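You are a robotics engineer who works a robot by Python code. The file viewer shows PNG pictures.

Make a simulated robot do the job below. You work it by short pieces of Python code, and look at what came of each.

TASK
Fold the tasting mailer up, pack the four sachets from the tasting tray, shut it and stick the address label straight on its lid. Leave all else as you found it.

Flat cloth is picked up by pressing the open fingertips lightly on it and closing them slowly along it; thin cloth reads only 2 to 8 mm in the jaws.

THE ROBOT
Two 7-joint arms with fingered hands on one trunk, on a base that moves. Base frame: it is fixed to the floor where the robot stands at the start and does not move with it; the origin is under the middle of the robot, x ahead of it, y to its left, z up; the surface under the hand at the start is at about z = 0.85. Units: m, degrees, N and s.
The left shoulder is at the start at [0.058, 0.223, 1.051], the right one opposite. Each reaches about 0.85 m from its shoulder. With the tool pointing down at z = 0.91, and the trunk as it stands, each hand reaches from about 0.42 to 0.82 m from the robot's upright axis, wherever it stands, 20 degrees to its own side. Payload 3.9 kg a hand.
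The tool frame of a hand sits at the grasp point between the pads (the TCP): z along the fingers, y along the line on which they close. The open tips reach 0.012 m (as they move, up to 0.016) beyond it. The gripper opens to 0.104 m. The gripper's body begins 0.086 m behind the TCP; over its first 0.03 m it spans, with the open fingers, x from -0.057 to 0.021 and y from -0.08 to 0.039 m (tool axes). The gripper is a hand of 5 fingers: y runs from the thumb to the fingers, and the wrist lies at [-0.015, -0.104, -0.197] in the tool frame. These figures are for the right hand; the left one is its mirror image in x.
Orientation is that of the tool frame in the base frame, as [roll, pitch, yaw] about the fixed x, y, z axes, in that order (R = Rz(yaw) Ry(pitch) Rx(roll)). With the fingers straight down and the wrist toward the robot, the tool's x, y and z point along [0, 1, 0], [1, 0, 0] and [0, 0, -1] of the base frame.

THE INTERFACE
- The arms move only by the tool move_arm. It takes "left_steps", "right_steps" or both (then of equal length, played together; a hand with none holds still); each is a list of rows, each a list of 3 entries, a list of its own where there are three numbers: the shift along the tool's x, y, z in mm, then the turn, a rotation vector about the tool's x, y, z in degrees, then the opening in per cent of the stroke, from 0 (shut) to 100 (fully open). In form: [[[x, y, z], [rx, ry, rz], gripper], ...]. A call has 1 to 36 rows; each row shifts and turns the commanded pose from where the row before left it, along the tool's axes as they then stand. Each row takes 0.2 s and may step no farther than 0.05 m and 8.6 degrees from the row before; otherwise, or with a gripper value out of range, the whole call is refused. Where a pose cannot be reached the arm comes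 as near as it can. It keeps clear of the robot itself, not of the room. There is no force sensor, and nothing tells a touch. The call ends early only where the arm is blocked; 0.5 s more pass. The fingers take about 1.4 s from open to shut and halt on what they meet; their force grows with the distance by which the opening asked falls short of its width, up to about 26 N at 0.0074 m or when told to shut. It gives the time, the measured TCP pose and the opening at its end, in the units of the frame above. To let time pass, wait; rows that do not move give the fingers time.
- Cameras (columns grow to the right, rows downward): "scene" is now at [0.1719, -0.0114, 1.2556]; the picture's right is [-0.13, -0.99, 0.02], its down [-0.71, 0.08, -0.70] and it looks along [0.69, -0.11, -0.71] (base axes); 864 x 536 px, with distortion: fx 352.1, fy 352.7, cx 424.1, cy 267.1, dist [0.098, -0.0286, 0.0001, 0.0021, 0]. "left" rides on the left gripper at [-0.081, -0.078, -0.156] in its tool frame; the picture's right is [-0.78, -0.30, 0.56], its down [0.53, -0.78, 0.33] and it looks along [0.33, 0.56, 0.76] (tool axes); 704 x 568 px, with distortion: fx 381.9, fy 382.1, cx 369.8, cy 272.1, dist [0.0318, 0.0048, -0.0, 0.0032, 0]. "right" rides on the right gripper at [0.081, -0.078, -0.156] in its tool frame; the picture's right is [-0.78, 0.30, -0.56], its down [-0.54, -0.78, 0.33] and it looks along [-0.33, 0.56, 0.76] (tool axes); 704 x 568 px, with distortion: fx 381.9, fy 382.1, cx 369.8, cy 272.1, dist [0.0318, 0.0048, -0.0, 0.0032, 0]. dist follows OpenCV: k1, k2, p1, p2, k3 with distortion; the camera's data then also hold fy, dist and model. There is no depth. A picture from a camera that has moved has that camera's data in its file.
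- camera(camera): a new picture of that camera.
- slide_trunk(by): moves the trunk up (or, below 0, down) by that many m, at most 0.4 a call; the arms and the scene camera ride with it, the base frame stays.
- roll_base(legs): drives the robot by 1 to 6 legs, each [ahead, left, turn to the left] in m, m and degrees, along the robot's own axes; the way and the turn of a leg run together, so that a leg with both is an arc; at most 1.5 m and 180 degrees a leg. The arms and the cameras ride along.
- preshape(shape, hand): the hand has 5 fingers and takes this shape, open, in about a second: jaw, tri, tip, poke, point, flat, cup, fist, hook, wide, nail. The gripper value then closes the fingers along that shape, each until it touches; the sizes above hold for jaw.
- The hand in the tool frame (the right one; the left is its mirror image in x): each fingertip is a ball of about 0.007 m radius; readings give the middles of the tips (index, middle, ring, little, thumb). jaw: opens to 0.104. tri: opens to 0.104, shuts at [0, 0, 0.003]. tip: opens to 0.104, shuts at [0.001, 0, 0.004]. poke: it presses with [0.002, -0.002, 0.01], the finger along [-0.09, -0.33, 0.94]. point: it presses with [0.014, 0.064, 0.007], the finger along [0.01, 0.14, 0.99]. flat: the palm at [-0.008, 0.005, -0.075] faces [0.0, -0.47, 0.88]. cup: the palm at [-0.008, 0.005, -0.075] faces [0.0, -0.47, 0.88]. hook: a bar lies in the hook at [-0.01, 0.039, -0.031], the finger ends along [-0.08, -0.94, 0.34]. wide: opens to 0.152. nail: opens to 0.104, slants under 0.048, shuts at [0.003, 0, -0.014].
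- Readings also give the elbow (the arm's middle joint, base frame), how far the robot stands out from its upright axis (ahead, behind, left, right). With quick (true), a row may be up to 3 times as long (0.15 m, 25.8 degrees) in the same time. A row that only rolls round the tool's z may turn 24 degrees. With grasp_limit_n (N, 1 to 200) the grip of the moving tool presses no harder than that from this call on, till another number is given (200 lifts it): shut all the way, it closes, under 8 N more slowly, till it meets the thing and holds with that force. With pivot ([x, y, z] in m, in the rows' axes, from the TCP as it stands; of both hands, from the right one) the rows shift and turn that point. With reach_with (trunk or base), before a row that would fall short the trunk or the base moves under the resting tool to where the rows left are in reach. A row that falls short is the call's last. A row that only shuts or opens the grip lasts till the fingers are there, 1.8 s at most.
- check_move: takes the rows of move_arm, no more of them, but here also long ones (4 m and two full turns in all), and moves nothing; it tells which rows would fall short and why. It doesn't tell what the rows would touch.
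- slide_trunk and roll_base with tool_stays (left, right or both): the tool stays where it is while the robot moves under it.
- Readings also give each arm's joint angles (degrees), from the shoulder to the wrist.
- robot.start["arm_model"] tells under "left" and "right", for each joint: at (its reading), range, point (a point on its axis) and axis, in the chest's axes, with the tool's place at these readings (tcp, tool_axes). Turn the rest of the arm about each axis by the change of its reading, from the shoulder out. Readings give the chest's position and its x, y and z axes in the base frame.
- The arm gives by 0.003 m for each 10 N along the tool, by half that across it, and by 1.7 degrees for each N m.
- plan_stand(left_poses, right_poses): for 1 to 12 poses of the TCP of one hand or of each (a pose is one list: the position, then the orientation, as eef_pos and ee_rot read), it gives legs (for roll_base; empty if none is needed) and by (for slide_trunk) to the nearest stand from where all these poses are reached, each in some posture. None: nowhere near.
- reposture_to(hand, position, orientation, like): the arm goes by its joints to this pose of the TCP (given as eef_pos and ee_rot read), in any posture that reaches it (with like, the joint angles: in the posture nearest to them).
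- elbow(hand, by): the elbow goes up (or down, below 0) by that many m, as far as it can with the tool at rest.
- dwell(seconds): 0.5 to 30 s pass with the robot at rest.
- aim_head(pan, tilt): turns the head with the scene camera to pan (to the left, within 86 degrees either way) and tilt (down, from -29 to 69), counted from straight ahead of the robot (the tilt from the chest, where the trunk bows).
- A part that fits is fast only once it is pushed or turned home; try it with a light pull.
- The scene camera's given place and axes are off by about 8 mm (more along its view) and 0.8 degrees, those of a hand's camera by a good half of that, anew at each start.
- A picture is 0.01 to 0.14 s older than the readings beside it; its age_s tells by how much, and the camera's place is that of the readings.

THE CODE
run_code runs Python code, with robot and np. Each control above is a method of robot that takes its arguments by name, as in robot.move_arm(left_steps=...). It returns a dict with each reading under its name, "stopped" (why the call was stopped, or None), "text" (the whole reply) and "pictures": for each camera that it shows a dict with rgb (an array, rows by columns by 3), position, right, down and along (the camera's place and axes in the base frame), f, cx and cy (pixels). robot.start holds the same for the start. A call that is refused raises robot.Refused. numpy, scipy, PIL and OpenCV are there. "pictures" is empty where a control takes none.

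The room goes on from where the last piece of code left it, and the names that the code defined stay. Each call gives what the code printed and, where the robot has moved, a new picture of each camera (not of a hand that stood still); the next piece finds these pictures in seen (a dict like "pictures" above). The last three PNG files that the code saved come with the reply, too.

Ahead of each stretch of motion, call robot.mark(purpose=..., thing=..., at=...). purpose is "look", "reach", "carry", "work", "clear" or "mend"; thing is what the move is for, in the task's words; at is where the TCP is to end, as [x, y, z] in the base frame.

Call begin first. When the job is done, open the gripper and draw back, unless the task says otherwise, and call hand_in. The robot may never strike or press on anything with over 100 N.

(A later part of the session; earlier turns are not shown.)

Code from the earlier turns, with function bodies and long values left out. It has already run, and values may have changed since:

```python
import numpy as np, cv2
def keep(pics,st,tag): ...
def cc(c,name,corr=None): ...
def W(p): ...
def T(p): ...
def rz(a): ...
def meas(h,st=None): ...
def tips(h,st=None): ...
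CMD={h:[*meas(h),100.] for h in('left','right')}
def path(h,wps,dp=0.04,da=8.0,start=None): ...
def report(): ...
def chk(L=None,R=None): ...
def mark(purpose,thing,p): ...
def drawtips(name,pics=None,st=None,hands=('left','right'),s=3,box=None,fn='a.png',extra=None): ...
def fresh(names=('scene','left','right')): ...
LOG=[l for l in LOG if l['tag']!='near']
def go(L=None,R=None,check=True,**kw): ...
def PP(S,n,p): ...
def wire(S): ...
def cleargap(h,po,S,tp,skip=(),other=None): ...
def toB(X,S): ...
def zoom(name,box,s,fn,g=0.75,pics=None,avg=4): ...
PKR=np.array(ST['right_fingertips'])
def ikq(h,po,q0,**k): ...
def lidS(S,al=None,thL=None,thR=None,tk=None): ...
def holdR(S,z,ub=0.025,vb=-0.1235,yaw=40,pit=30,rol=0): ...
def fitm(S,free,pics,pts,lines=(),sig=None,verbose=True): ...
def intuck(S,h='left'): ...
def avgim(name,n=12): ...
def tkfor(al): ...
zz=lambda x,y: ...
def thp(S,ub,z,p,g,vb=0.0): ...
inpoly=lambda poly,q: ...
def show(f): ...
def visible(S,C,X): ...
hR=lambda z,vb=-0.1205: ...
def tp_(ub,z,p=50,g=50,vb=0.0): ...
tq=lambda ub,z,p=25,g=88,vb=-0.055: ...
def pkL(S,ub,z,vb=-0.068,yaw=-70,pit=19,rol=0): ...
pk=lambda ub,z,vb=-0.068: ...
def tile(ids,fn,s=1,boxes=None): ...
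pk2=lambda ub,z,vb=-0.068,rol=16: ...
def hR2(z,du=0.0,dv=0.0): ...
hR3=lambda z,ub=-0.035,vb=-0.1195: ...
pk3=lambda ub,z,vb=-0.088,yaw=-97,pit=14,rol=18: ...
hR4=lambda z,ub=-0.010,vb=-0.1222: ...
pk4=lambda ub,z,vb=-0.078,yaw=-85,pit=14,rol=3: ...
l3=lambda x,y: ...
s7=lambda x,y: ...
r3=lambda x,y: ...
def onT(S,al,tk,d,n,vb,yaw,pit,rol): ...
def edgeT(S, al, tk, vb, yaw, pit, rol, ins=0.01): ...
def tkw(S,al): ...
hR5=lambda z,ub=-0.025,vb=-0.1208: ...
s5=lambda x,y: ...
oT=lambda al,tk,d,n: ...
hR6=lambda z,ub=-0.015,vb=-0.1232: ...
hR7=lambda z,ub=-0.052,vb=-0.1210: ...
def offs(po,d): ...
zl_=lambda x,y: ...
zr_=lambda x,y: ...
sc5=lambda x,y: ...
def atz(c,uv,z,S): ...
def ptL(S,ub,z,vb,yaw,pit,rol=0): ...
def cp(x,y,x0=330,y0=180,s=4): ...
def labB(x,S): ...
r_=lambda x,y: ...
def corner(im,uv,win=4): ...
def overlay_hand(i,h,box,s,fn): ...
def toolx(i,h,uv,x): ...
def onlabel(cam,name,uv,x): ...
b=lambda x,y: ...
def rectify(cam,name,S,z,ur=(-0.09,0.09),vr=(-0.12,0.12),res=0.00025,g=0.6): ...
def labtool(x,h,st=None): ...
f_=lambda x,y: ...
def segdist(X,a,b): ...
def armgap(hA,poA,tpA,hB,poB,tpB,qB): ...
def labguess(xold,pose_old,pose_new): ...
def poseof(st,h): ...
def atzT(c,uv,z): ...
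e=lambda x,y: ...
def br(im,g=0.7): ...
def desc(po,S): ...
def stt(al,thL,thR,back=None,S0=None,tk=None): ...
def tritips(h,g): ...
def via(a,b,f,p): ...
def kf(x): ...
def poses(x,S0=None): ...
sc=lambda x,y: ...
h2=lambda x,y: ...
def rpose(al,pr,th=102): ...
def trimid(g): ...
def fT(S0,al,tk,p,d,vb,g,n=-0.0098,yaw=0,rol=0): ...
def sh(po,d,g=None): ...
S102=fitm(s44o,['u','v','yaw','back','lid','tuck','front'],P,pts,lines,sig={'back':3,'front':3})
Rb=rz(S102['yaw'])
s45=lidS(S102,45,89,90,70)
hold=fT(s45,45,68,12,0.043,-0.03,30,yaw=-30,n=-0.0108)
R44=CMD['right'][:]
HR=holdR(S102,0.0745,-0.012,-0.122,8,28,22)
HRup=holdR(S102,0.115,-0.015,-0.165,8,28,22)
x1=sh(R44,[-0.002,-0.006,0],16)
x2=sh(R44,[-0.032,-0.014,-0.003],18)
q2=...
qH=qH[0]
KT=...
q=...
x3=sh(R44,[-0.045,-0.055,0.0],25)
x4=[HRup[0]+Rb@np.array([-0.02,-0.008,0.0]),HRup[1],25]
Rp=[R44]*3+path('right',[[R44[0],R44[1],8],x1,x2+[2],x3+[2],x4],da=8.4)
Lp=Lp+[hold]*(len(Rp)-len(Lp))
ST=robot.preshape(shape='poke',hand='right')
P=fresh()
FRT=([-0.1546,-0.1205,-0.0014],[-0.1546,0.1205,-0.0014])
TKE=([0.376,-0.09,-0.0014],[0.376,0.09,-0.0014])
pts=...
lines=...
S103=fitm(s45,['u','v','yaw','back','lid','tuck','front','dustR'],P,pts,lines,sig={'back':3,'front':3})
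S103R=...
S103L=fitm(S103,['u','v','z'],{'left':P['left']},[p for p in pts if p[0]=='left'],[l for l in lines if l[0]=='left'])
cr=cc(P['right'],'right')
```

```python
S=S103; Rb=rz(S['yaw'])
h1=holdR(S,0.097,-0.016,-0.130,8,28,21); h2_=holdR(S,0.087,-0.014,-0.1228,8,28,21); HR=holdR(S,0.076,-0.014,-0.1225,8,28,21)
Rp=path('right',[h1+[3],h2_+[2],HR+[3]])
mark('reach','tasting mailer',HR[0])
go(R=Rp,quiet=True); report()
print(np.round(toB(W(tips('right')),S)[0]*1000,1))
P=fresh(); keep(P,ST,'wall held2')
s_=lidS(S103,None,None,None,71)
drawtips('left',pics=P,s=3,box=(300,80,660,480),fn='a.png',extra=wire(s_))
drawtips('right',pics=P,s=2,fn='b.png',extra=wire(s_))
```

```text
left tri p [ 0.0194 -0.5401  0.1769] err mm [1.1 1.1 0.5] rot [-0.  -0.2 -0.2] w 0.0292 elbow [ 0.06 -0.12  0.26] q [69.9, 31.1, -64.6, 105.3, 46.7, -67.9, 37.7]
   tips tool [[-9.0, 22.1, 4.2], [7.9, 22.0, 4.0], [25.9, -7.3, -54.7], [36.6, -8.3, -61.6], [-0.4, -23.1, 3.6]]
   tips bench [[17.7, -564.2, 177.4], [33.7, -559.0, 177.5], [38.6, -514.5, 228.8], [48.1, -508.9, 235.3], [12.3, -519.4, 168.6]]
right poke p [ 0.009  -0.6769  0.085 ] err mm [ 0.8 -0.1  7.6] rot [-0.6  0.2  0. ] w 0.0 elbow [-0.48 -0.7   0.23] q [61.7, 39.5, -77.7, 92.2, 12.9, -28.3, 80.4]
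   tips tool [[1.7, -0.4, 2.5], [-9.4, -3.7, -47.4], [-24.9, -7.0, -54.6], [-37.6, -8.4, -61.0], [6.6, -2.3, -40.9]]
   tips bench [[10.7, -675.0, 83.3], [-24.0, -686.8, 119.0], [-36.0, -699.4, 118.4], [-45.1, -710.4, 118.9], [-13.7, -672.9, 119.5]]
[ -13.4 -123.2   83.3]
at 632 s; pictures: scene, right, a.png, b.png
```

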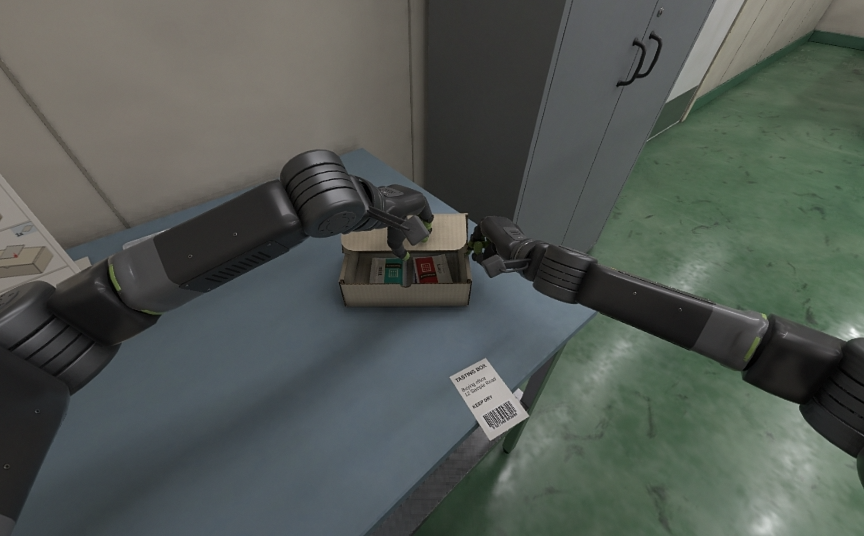

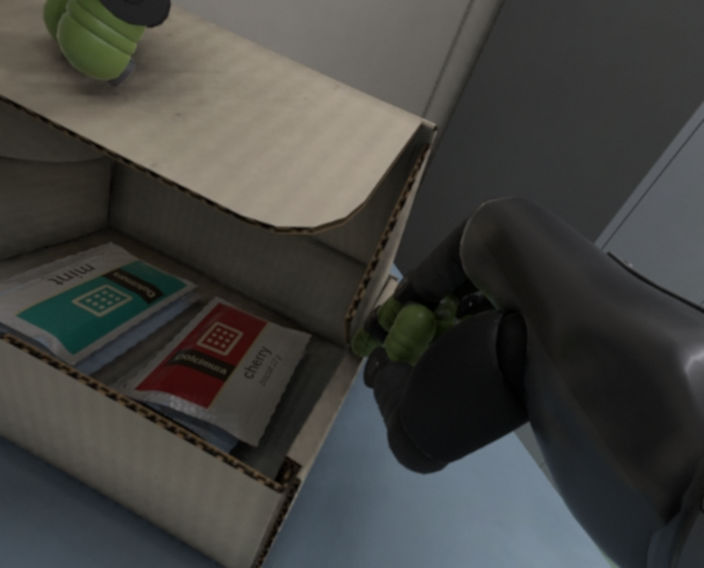

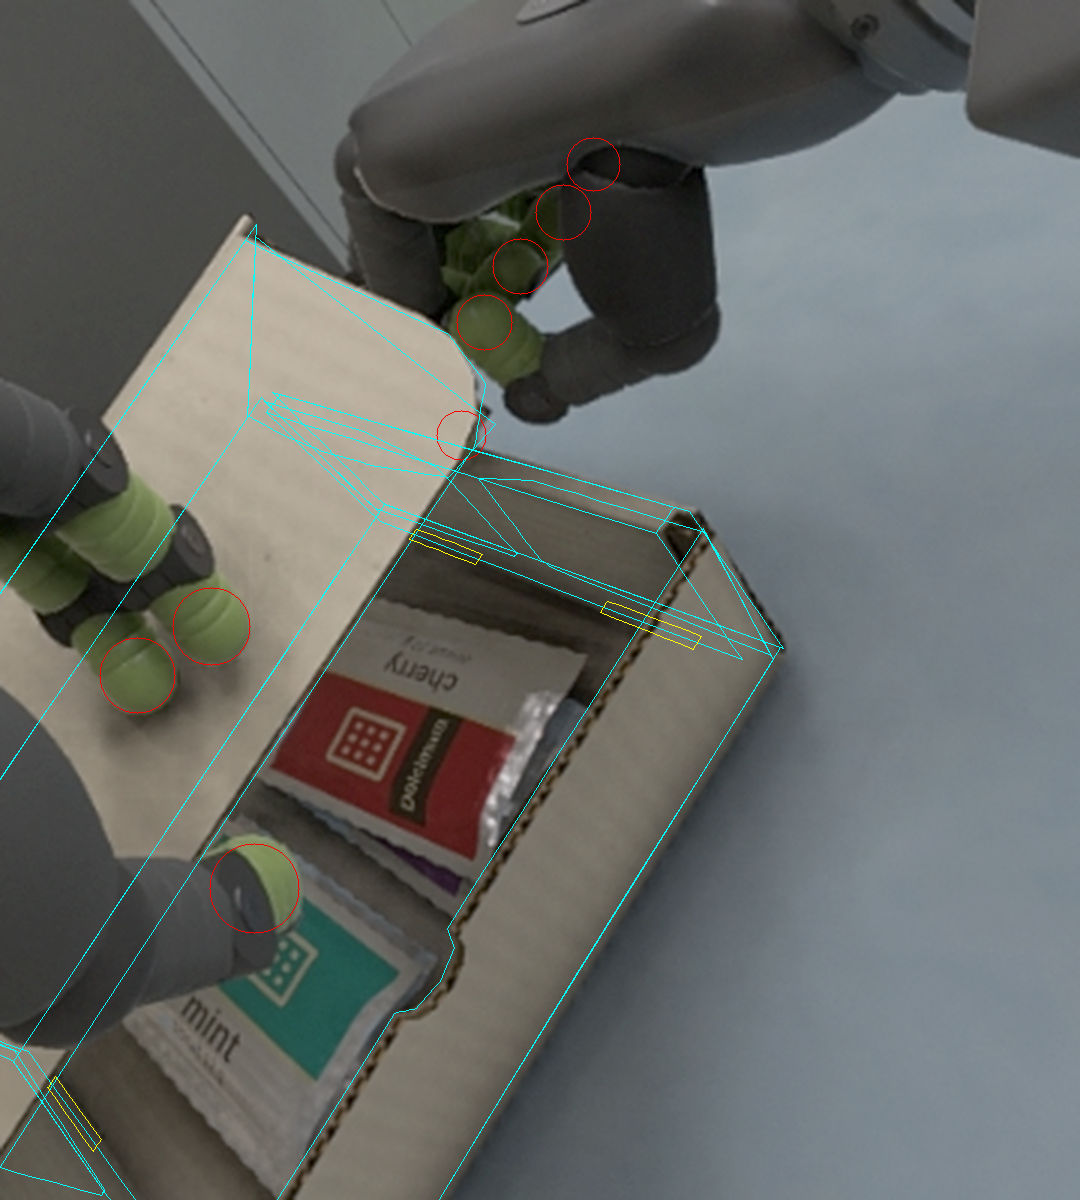

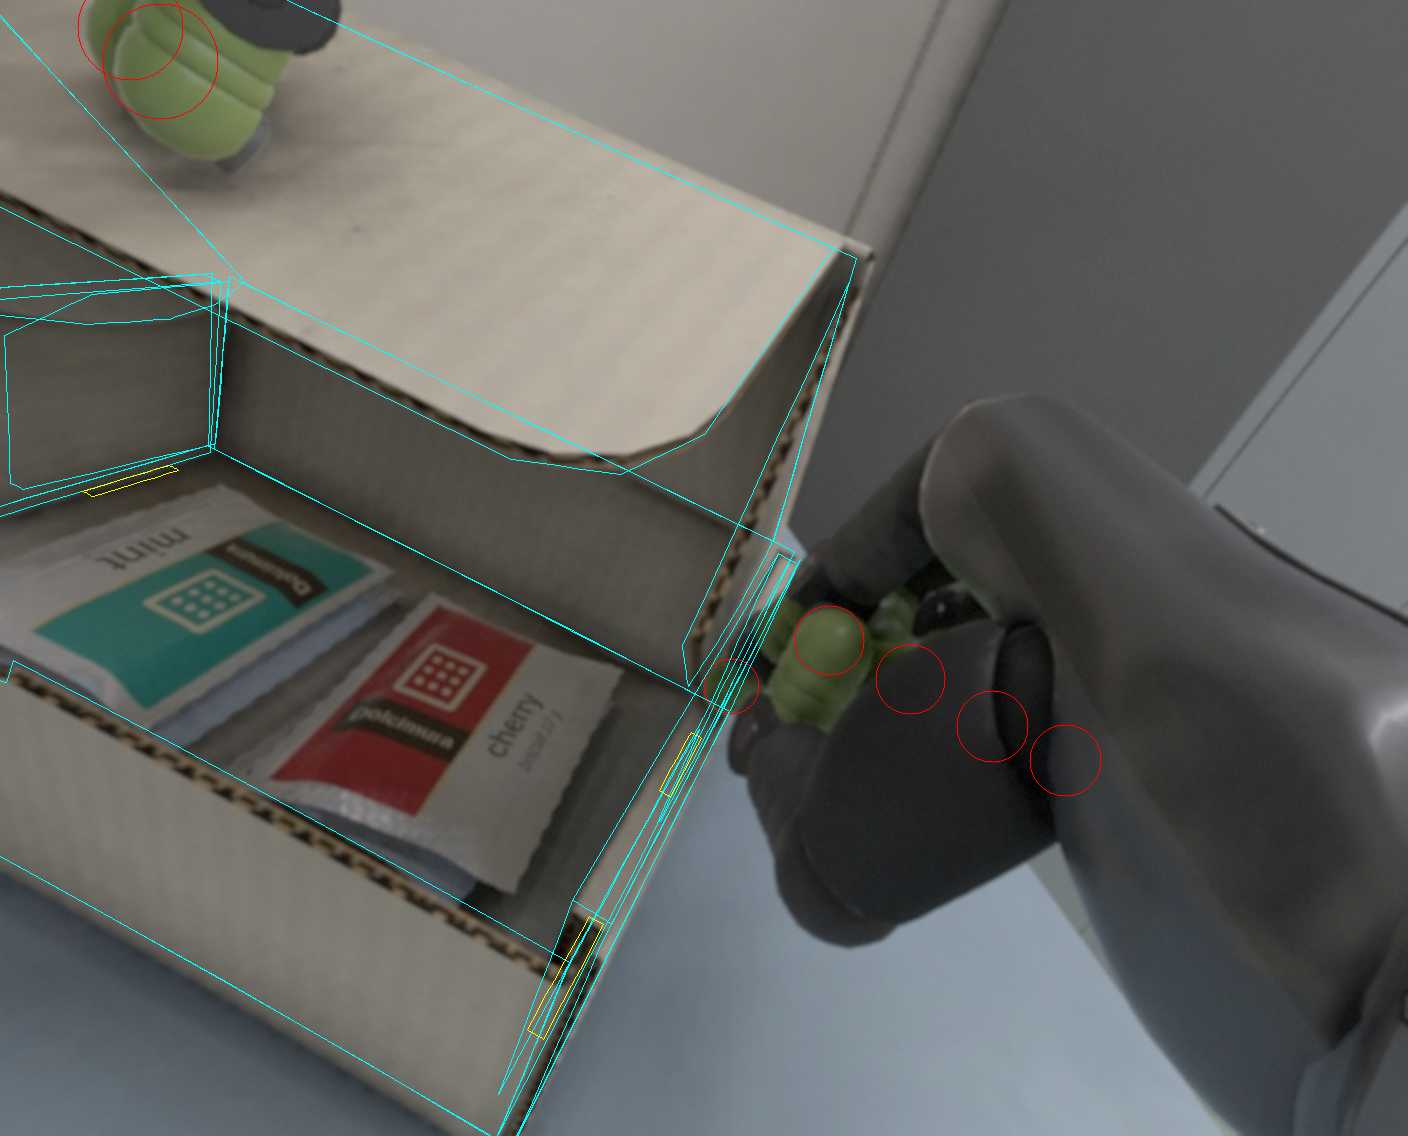

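```python
S=lidS(S103,None,89,89,71); print(intuck(S))
KT=[(45.2,71,12,30,-32.5,-0.028,-0.0125),(46.5,76,29,33,-24,-0.030,-0.011),(48,84,45,34,-16,-0.031,-0.010),(50,93,57,32,-10,-0.032,-0.009),(53,101,63,28,-7,-0.033,-0.008),(55,104,56,32,-6,-0.033,-0.008),(58,105,54,38,-6,-0.033,-0.008),(61.5,106,54,42,-6,-0.033,-0.008)]
def tp_(k,S0=None,d=0.0435):
    al,tk,p_,g,yw,vb,n=k; return fT(S if S0 is None else S0,al,tk,p_,d,vb,g,yaw=yw,n=n)
print(desc(CMD['left'],S)); q=np.array(ST['left_joint angles'],float); qH=np.array(ST['right_joint angles'],float)
for k_ in KT:
    a=tp_(k_); k=ikq('left',a,q); q=k[0]; s_=lidS(S,k_[0],None,None,k_[1])
    tip=toB(W(PP(s_,'tuck',[0.376,0,-0.0028])),S); th=toB(W(a[0]+a[1]@tritips('left',a[2])[4]),S)
    print(k_[:2],desc(a,S)[:20],np.round(q).astype(int).tolist(),'el',round(k[2][2],3),'wr',round(k[3][2],3),cleargap('left',a,s_,tritips('left',a[2]),skip=[('index3','tuck'),('middle3','tuck')]),armgap('left',a,tritips('left',a[2]),'right',CMD['right'],PKR,qH)[0][0],'tip',np.round(tip*1000),'thumb',np.round(th*1000), cleargap('right',[meas('right')[0],meas('right')[1],0],s_,PKR,skip=[('index3','stripR'),('index3','outR'),('index3','inR'),('index3','dustR')]))
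Lp=path('left',[tp_(k_) for k_ in KT[1:]],dp=0.012); print(len(Lp)); chk(L=Lp)
```

```text
[[50.7, -33.7, -17.8], [42.7, -19.4, -14.0], [42.2, 17.9, -70.9], [36.0, 28.2, -75.1], [84.1, -2.7, -24.4]]
p [-93, -16, 176] x [0.54, 0.84, 0.0] z [0.18, -0.11, -0.98]
(45.2, 71) p [-90, -16, 175] x  [74, 32, -70, 104, 48, -64, 40] el 0.28 wr 0.346 (9, 'middle2|tuck') 100 tip [-87.   0. 157.] thumb [-109.   -4.  167.] (1, 'index2|dustR')
(46.5, 76) p [-92, -21, 159] x  [63, 34, -72, 114, 15, -60, 62] el 0.234 wr 0.281 (10, 'middle2|tuck') 88 tip [-86.   0. 148.] thumb [-111.  -12.  144.] (1, 'index2|dustR')
(48, 84) p [-89, -26, 142] x  [50, 31, -72, 114, -20, -62, 75] el 0.172 wr 0.208 (10, 'middle2|tuck') 71 tip [-83.   0. 136.] thumb [-105.  -21.  122.] (1, 'index2|dustR')
(50, 93) p [-84, -29, 127] x  [37, 24, -67, 107, -47, -60, 82] el 0.116 wr 0.147 (9, 'middle2|tuck') 66 tip [-77.  -0. 122.] thumb [-95. -28. 105.] (2, 'index2|dustR')
(53, 101) p [-79, -32, 115] x  [33, 20, -65, 101, -61, -58, 89] el 0.096 wr 0.111 (8, 'middle2|tuck') 65 tip [-71.  -0. 109.] thumb [-87. -31.  94.] (2, 'index2|dustR')
(55, 104) p [-82, -32, 108] x  [29, 18, -59, 104, -52, -57, 77] el 0.084 wr 0.132 (4, 'thumb3|front') 65 tip [-69.  -0. 102.] thumb [-93. -30.  86.] (2, 'index2|dustR')
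(58, 105) p [-86, -31, 98] x [ [27, 16, -56, 104, -51, -56, 74] el 0.076 wr 0.13 (4, 'thumb3|front') 67 tip [-69.   0.  94.] thumb [-100.  -30.   74.] (2, 'index2|dustR')
(61.5, 106) p [-89, -31, 87] x [ [25, 16, -56, 103, -53, -55, 76] el 0.071 wr 0.118 (3, 'middle2|tuck') 70 tip [-69.  -0.  84.] thumb [-104.  -30.   61.] (2, 'index2|dustR')
13
every row is in reach
left fingertips at the last pose, as now bent (base frame): [[0.359, -0.544, 0.952], [0.375, -0.537, 0.952], [0.365, -0.471, 0.963], [0.373, -0.461, 0.967], [0.357, -0.516, 0.916]]
at 632 s; pictures: scene
```

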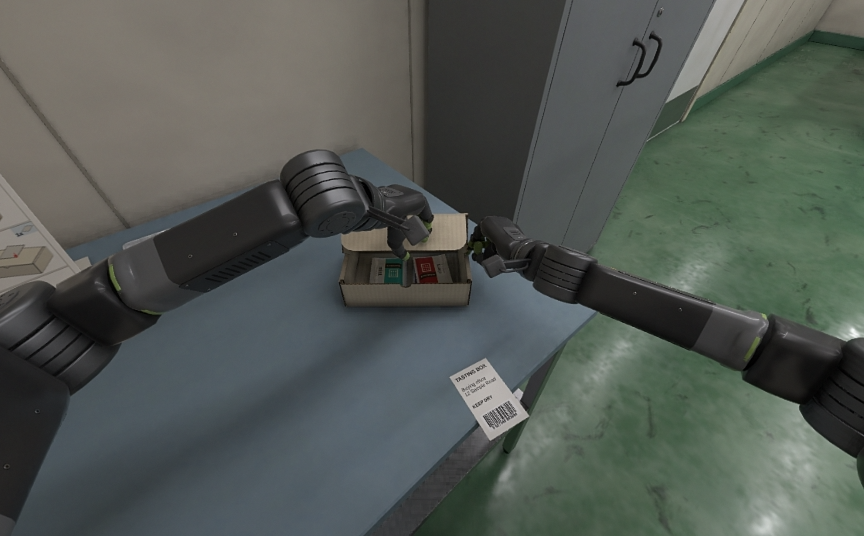

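```python
KT=[(46.5,76,29,33,-24,-0.030,-0.013),(48,84,45,34,-16,-0.031,-0.0115),(50,92,56,32,-10,-0.032,-0.0100)]
Lp=path('left',[tp_(k_,d=0.045) for k_ in KT],dp=0.012); print(len(Lp))
mark('work','tasting mailer',Lp[-1][0])
go(L=Lp,quiet=True); report()
s_=lidS(S,50,None,None,92); print(intuck(s_),np.round(toB(W(tips('right')),S)[0]*1000,1))
P=fresh(); keep(P,ST,'tuck92')
drawtips('left',pics=P,s=2,fn='a.png',extra=wire(s_))
drawtips('right',pics=P,s=2,fn='b.png',extra=wire(s_))
```

```text
8
left tri p [ 0.013  -0.5563  0.1304] err mm [-2.   0.1  2.9] rot [-0.4  0.1 -0.1] w 0.033 elbow [-0.02 -0.09  0.12] q [37.0, 23.9, -66.5, 108.4, -45.6, -60.6, 80.7]
   tips tool [[-8.6, 23.9, 3.7], [8.0, 23.3, 4.2], [25.9, -7.3, -54.7], [36.6, -8.3, -61.6], [-0.2, -24.8, 3.4]]
   tips bench [[17.0, -574.3, 148.3], [29.7, -563.6, 147.5], [0.7, -501.7, 154.6], [4.8, -490.0, 157.6], [5.8, -548.1, 107.9]]
right poke p [ 0.0086 -0.6768  0.085 ] err mm [ 0.3 -0.   7.6] rot [-0.7  0.1 -0.1] w 0.0 elbow [-0.48 -0.7   0.23] q [61.5, 39.4, -77.6, 92.0, 12.6, -28.2, 80.5]
   tips tool [[2.3, 1.5, 2.4], [-9.4, -3.7, -47.4], [-24.9, -7.0, -54.6], [-37.6, -8.4, -61.0], [6.6, -2.3, -40.9]]
   tips bench [[11.9, -675.4, 84.5], [-24.5, -686.7, 119.0], [-36.5, -699.4, 118.4], [-45.6, -710.4, 118.9], [-14.2, -672.8, 119.4]]
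[[44.4, -41.9, -14.5], [43.2, -25.5, -11.7], [75.7, 3.5, -64.9], [76.1, 15.1, -70.2], [91.8, -28.9, -9.6]] [ -12.3 -122.7   84.5]
at 634 s; pictures: scene, left, a.png, b.png
```

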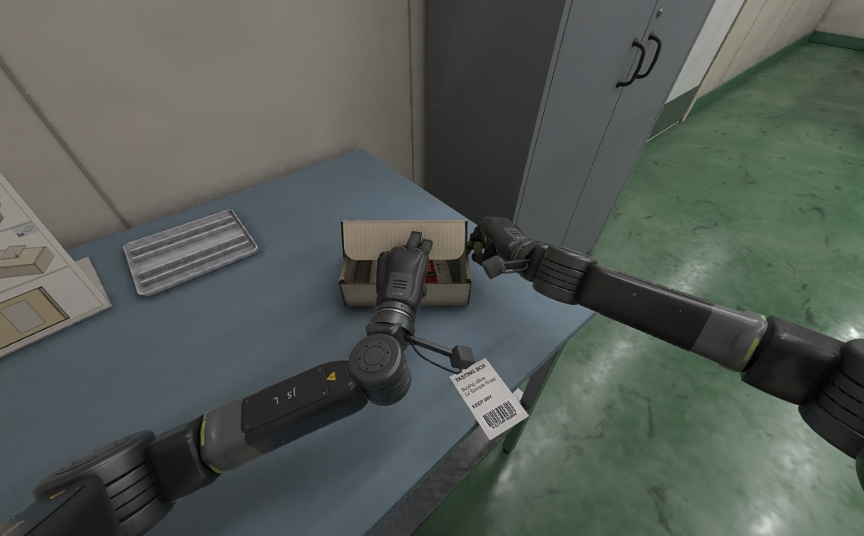

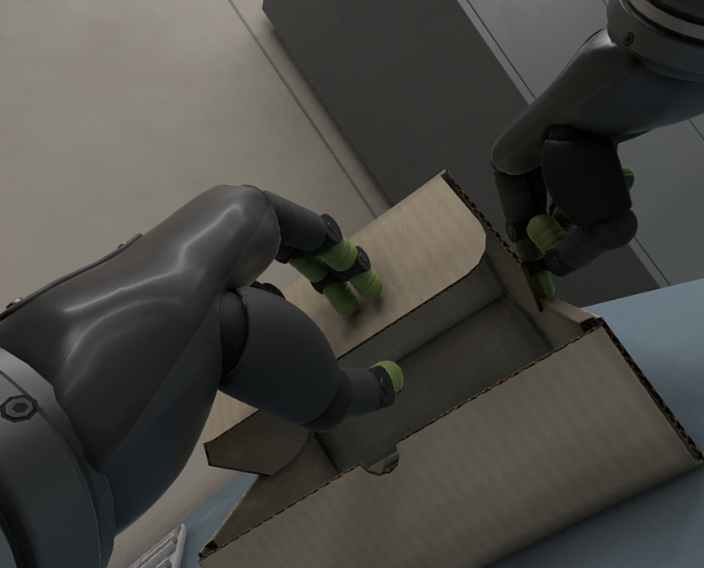

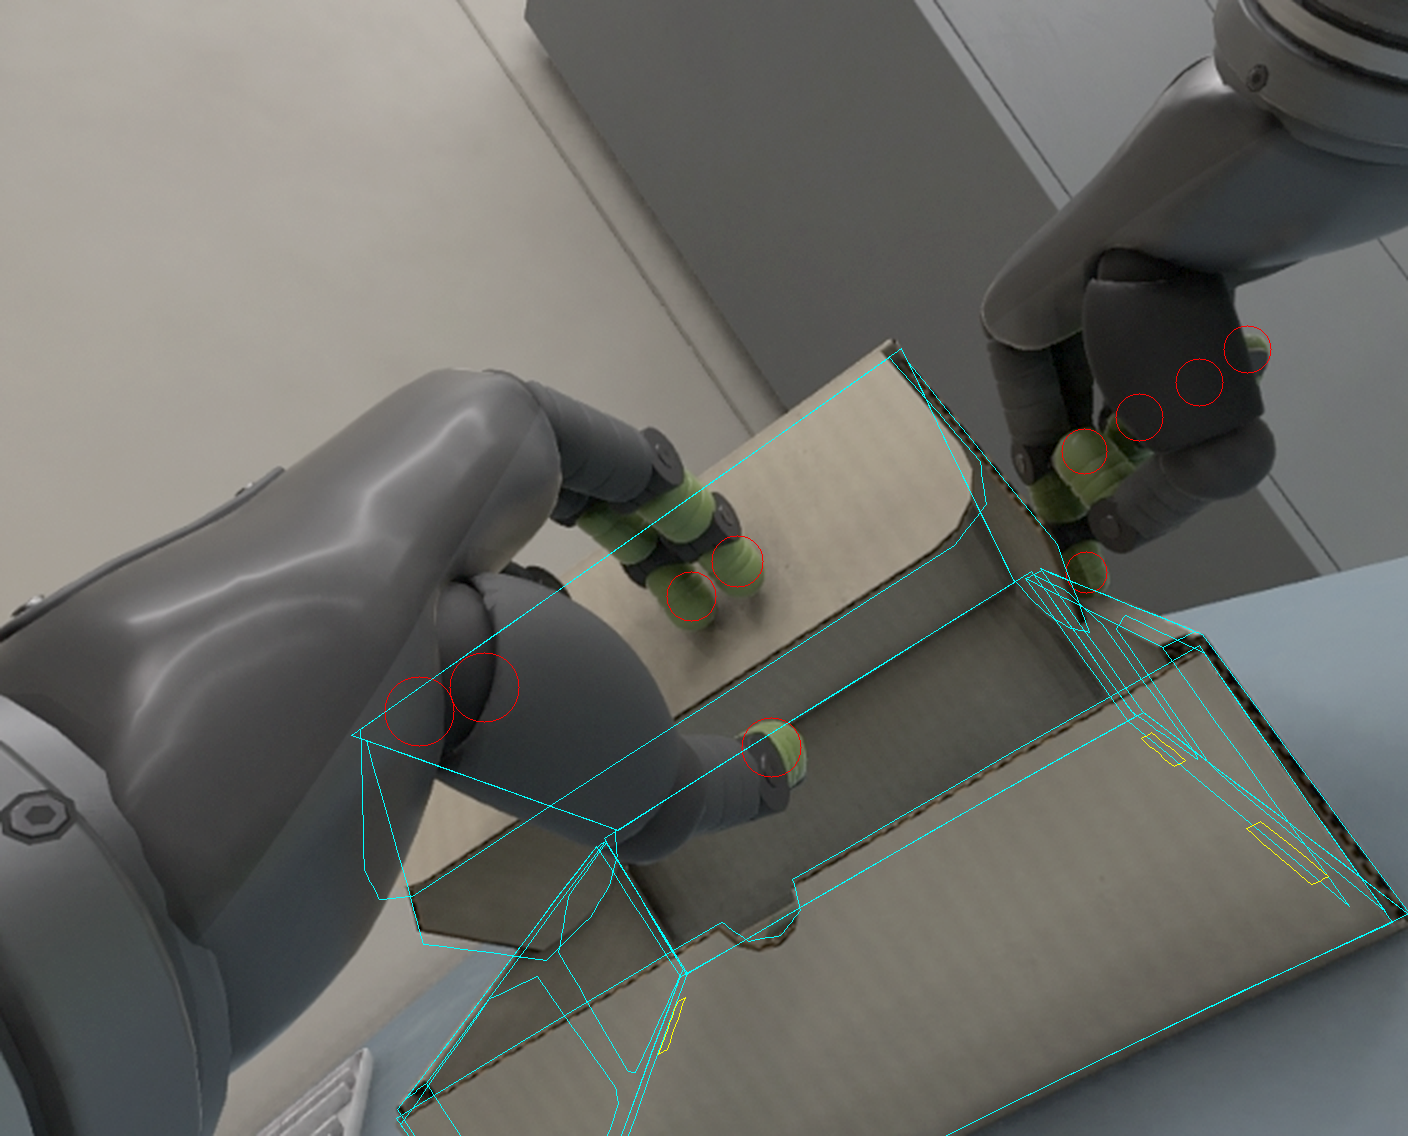

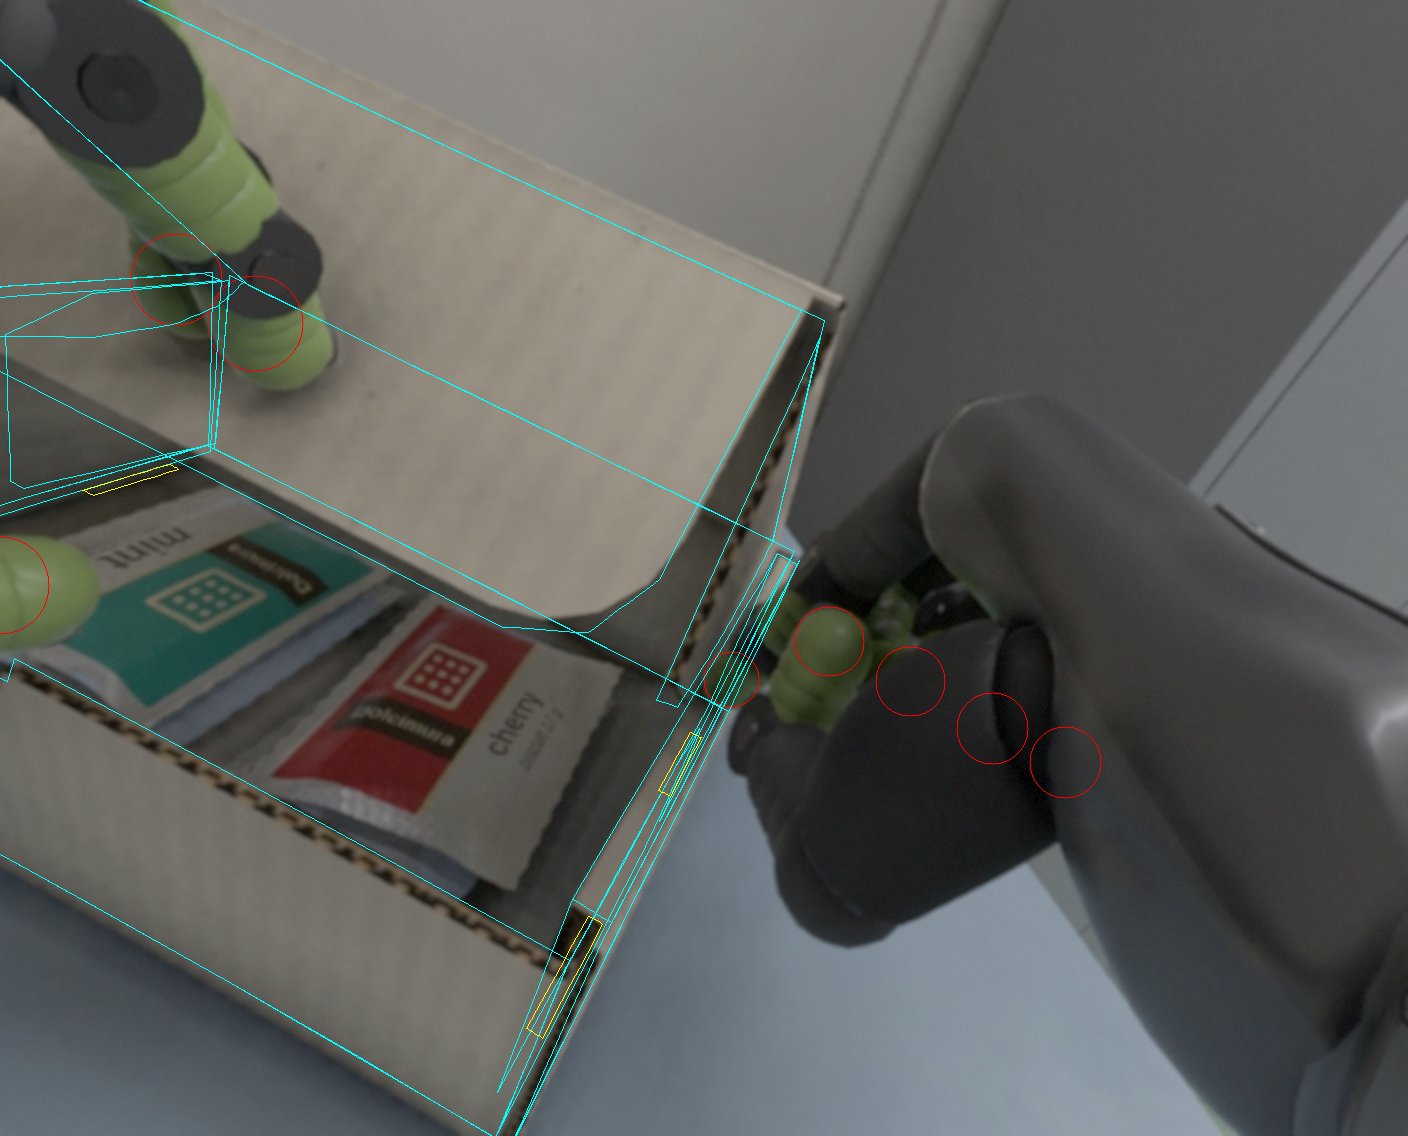

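```python
S=lidS(S103,None,89,89,92); S['front']=84.6
KT=[(52,98,57,30,-11,-0.032,-0.0095),(55,101,53,33,-12,-0.032,-0.009),(59,102,51,39,-12,-0.032,-0.009),(63,102,50,44,-12,-0.032,-0.009),(67,101,50,46,-12,-0.032,-0.009),(70.5,99,50,46,-12,-0.032,-0.009)]
for q0 in (np.array(ST['left_joint angles'],float),):
  q=q0
  for k_ in KT:
    a=tp_(k_,d=0.044); k=ikq('left',a,q); q=k[0]; s_=lidS(S,k_[0],None,None,k_[1])
    tip=toB(W(PP(s_,'tuck',[0.376,0,-0.0028])),S); tt=tritips('left',a[2]); th=toB(W(a[0]+a[1]@tt[4]),S); fm=toB(W(a[0]+a[1]@(tt[0]+tt[1])/2),S)
    print(k_[:2],np.round(q).astype(int).tolist(),'el',round(k[2][2],3),'wr',round(k[3][2],3),cleargap('left',a,s_,tt,skip=[('index3','tuck'),('middle3','tuck'),('middle2','tuck')]),armgap('left',a,tt,'right',CMD['right'],PKR,qH)[0][0],'tip',np.round(tip*1000),'fing',np.round(fm*1000),'thumb',np.round(th*1000))
print(toB(W(PP(S,'front',[-0.1546,0.05,0])),S))
print([ (l['tag'],np.round(T(l['st']['left_elbow']),3).tolist()) for l in LOG[141:176:3]])
```

```text
(52, 98) [33, 23, -63, 106, -48, -55, 81] el 0.104 wr 0.14 (12, 'index2|tuck') 68 tip [-74.   0. 113.] fing [-68. -32. 137.] thumb [-94. -27.  99.]
(55, 101) [30, 22, -57, 107, -43, -52, 73] el 0.092 wr 0.145 (8, 'thumb3|front') 71 tip [-72.   0. 104.] fing [-69. -32. 127.] thumb [-99. -26.  88.]
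(59, 102) [27, 21, -55, 107, -42, -51, 70] el 0.083 wr 0.14 (8, 'index2|tuck') 73 tip [-73.  -0.  92.] fing [-71. -32. 116.] thumb [-106.  -25.   73.]
(63, 102) [25, 20, -54, 107, -42, -50, 69] el 0.077 wr 0.131 (8, 'index2|tuck') 77 tip [-74.   0.  81.] fing [-74. -32. 105.] thumb [-113.  -24.   59.]
(67, 101) [23, 20, -54, 106, -45, -48, 71] el 0.074 wr 0.12 (7, 'index2|tuck') 81 tip [-75.  -0.  70.] fing [-76. -32.  94.] thumb [-117.  -24.   47.]
(70.5, 99) [22, 20, -54, 105, -46, -48, 73] el 0.072 wr 0.11 (4, 'index3|front') 85 tip [-77.   0.  61.] fing [-79. -32.  85.] thumb [-119.  -24.   38.]
[-0.08674871  0.05        0.07486407]
[('tuck45', [-0.051, -0.172, 0.265]), ('tuckpinch', [-0.06, -0.207, 0.297]), ('tucklead', [-0.076, -0.207, 0.242]), ('shut', [-0.095, -0.15, 0.164]), ('label_far', [-0.222, 0.105, 0.182]), ('label_pre', [-0.413, 0.253, 0.161]), ('label_up', [-0.369, 0.252, 0.171]), ('label_over', [-0.184, -0.152, 0.094]), ('label_hover', [-0.1, -0.145, 0.155]), ('label_down', [-0.115, -0.14, 0.142]), ('label_rel', [-0.117, -0.129, 0.136]), ('label_lift', [-0.117, -0.129, 0.136])]
at 634 s; pictures: none, as the robot has not moved
```

```python
mark('work','tasting mailer',tp_(KT[3],d=0.044)[0])
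ST=robot.elbow(hand='left',by=0.07); print(np.round(T(ST['left_elbow']),3),ST['left_joint angles'],np.round((meas('left')[0]-CMD['left'][0])*1000,1))
Lp=path('left',[tp_(k_,d=0.044) for k_ in KT[:4]],dp=0.012); print(len(Lp))
go(L=Lp,quiet=True); report()
s_=lidS(S,63,None,None,102); print(intuck(s_),np.round(toB(W(tips('right')),S)[0]*1000,1))
P=fresh(); keep(P,ST,'tuck102')
drawtips('left',pics=P,s=2,fn='a.png',extra=wire(s_))
drawtips('right',pics=P,s=2,fn='b.png',extra=wire(s_))
```

```text
[ 0.03  -0.115  0.187] [55.7, 27.6, -88.8, 108.3, -39.4, -73.2, 95.6] [ 0.5 -0.5  1.6]
6
left tri p [ 0.0099 -0.5481  0.0857] err mm [0.9 1.1 1.2] rot [-0.4  0.3  0.1] w 0.0465 elbow [ 0.03 -0.1   0.18] q [54.1, 28.8, -90.4, 107.2, -36.4, -70.1, 96.4]
   tips tool [[-8.4, 29.7, 3.8], [9.0, 33.4, 4.2], [25.9, -7.3, -54.7], [36.6, -8.3, -61.6], [-0.1, -31.1, 2.9]]
   tips bench [[16.8, -570.5, 106.1], [32.1, -561.8, 108.8], [1.1, -495.4, 115.1], [5.8, -484.1, 118.8], [-1.0, -534.2, 59.9]]
right poke p [ 0.0091 -0.6766  0.086 ] err mm [0.9 0.2 8.6] rot [-0.6  0.1 -0. ] w 0.0 elbow [-0.48 -0.69  0.23] q [61.4, 39.3, -77.6, 91.9, 12.7, -28.2, 80.5]
   tips tool [[2.1, -0.1, 2.7], [-9.4, -3.7, -47.4], [-24.9, -7.0, -54.6], [-37.6, -8.4, -61.0], [6.6, -2.3, -40.9]]
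   tips bench [[11.3, -674.6, 84.4], [-23.9, -686.5, 120.1], [-35.9, -699.1, 119.5], [-45.0, -710.1, 120.0], [-13.6, -672.6, 120.5]]
[[43.4, -39.1, -11.2], [39.2, -22.6, -6.0], [50.3, 8.5, -71.7], [47.7, 20.2, -76.2], [97.6, -22.6, -34.9]] [ -13.2 -122.4   84.4]
at 637 s; pictures: scene, left, a.png, b.png
```

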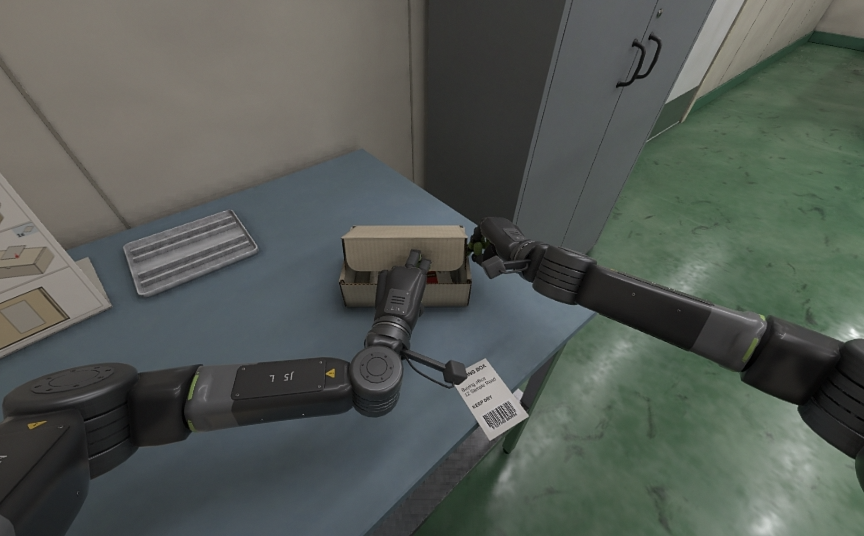

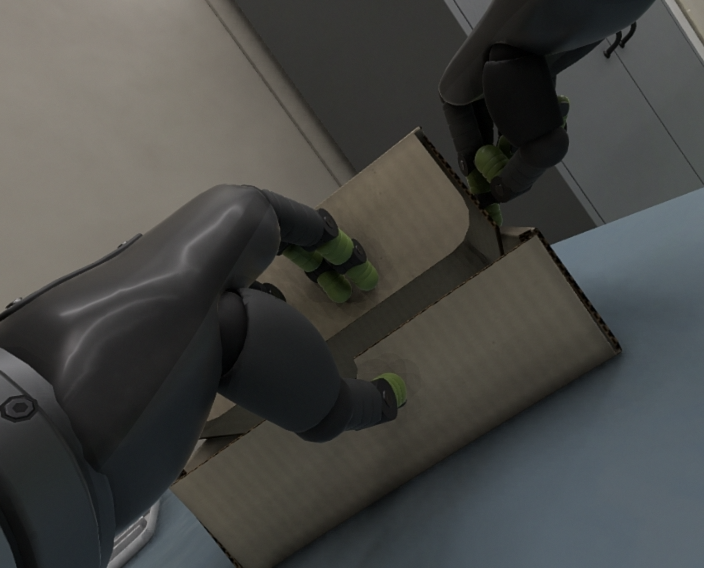

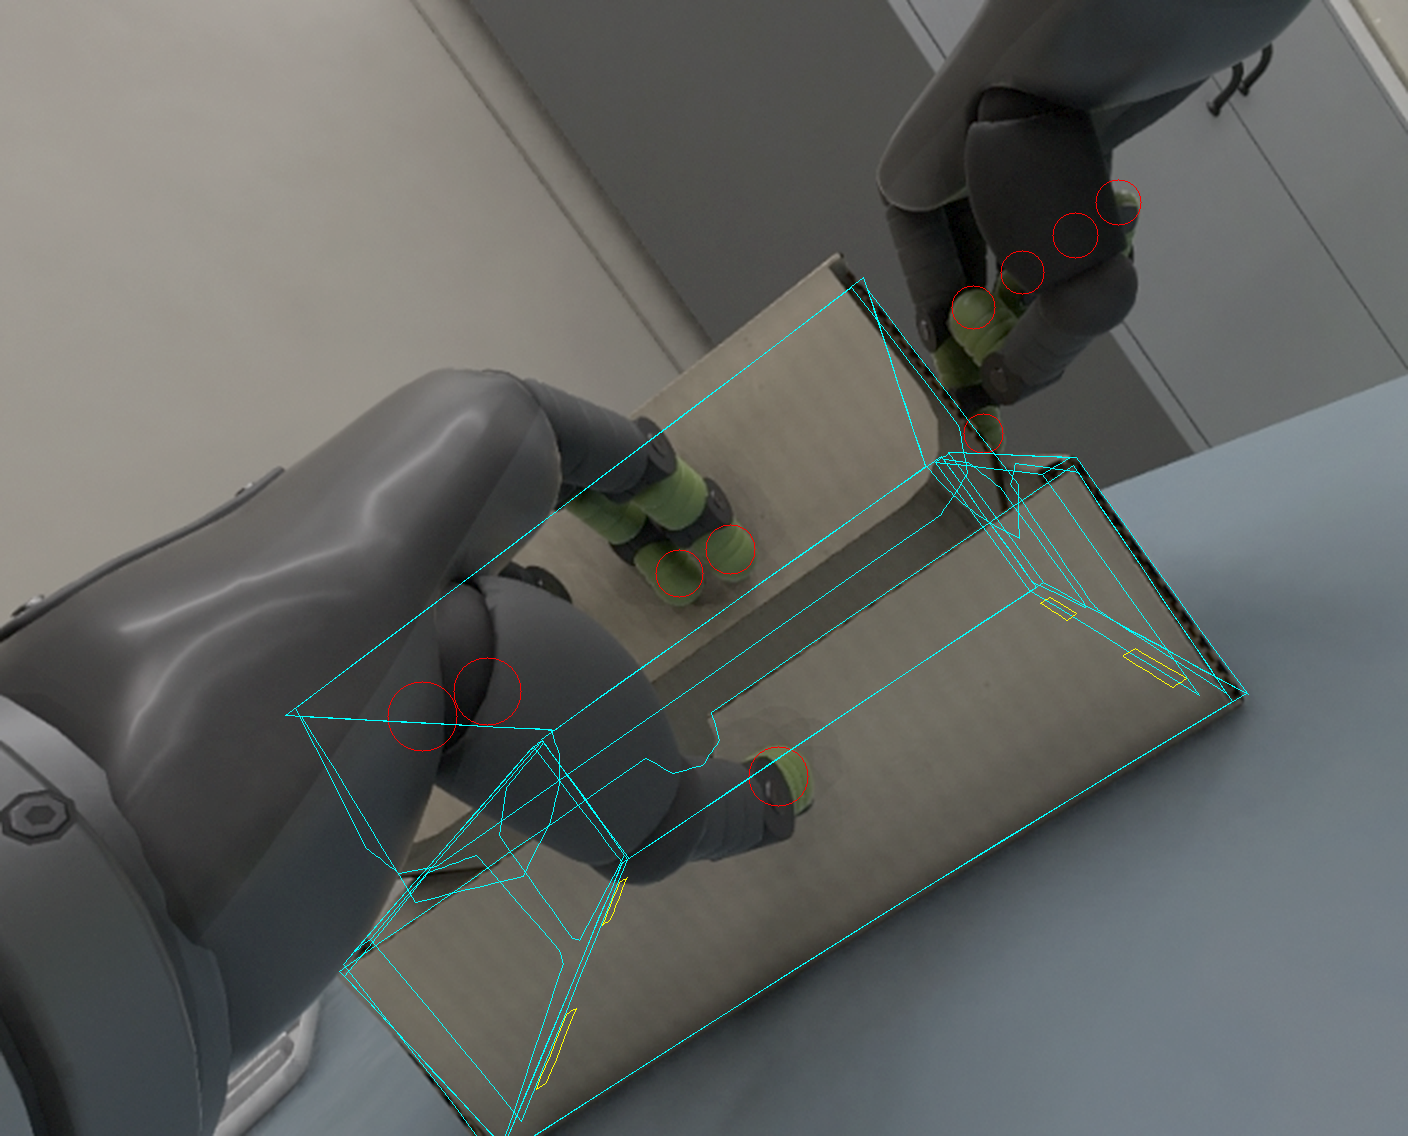

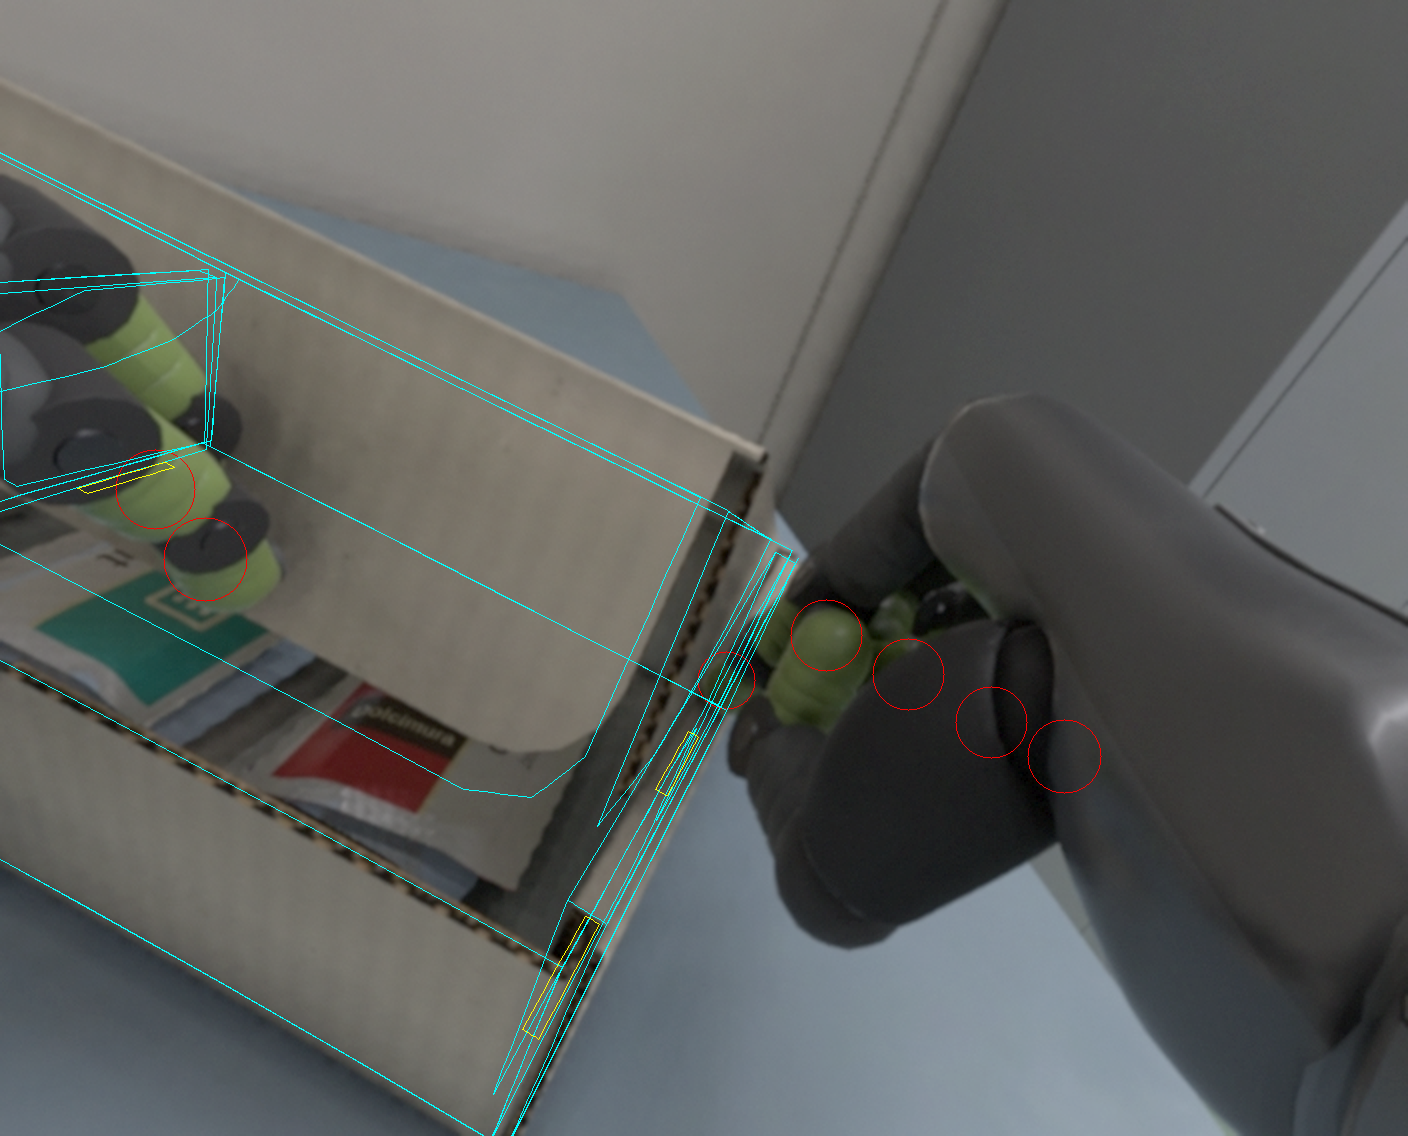

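```python
pts=[('left','lid',[0.309,-0.112,-0.0014],h2(839,256)),('left','base',[-0.0797,-0.1243,-0.0028],h2(1243,703)),('left','front',[-0.1546,-0.1205,-0.0014],h2(1075,466)),('left','front',[-0.1546,0.1205,-0.0014],h2(342,973)),
('right','lid',[0.309,-0.112,-0.0014],h2(762,453)),('right','dustR',[0.28,-0.1786,-0.0014],h2(622,790)),('scene','lid',[0.309,0.112,-0.002],(343,238)),('scene','lid',[0.309,-0.112,-0.002],(467,238))]
lines=[('right','front',*FRT,h2(5,668)),('right','front',*FRT,h2(520,948)),('left','front',*FRT,h2(715,714)),
('left','tuck',*TKE,h2(660,677)),('left','tuck',*TKE,h2(880,520)),('right','tuck',*TKE,h2(300,645)),('right','tuck',*TKE,h2(450,728)),('right','lid',[0.309,-0.112,-0.0028],[0.309,0.112,-0.0028],h2(5,83))]
S104=fitm(s_,['u','v','yaw','back','lid','tuck','front'],P,pts,lines,sig={'back':3,'front':3,'u':2,'v':2,'yaw':1})
print(np.round(toB(W([S104['u'],S104['v'],0]),S103)*1000,1),S104['lid']+S104['back']-90,intuck(S104))
print('tip',np.round(toB(W(PP(S104,'tuck',[0.376,0,-0.0028])),S104)*1000,1),'crease',np.round(toB(W(PP(S104,'tuck',[0.309,0,-0.0028])),S104)*1000,1),'wall',np.round(toB(W(PP(S104,'front',[-0.1546,0.05,0])),S104)*1000,1))
print(np.round(toB(W(tips('left')),S104)*1000,1))
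zoom('right',(0,120,260,400),5,'a.png'); zoom('left',(260,170,460,420),5,'b.png')
```

```text
[3.8, 1.7, 3.3, -2.0, 0.5, -0.5, -1.1, 0.2, -2.6, -0.4, -0.1, 3.2, -1.5, -0.7, -0.4, -1.9, 0.2, -0.6, -0.8, -0.4, 0.5, 1.0, -0.9, -1.4]
{'u': (0.1011, 1.2), 'v': (-0.5903, 1.1), 'yaw': (-39.7, 0.4), 'back': (86.0, 1.6), 'lid': (64.1, 1.7), 'tuck': (104.2, 1.7), 'front': (84.0, 1.1)}
[ 1.6 -0.2  0. ] 60.08427964592653 [[51.8, -38.6, -15.0], [47.6, -22.2, -9.8], [59.4, 9.1, -75.3], [56.9, 20.8, -79.8], [106.3, -22.1, -38.0]]
tip [-69.8  -0.   88.2] crease [-51.7   0.  152.7] wall [-87.5  50.   74.8]
[[ -77.5  -38.6  106.1]
 [ -71.3  -22.2  108.8]
 [-137.6    9.1  115.1]
 [-141.2   20.8  118.8]
 [-114.3  -22.1   59.9]]
at 637 s; pictures: a.png, b.png
```

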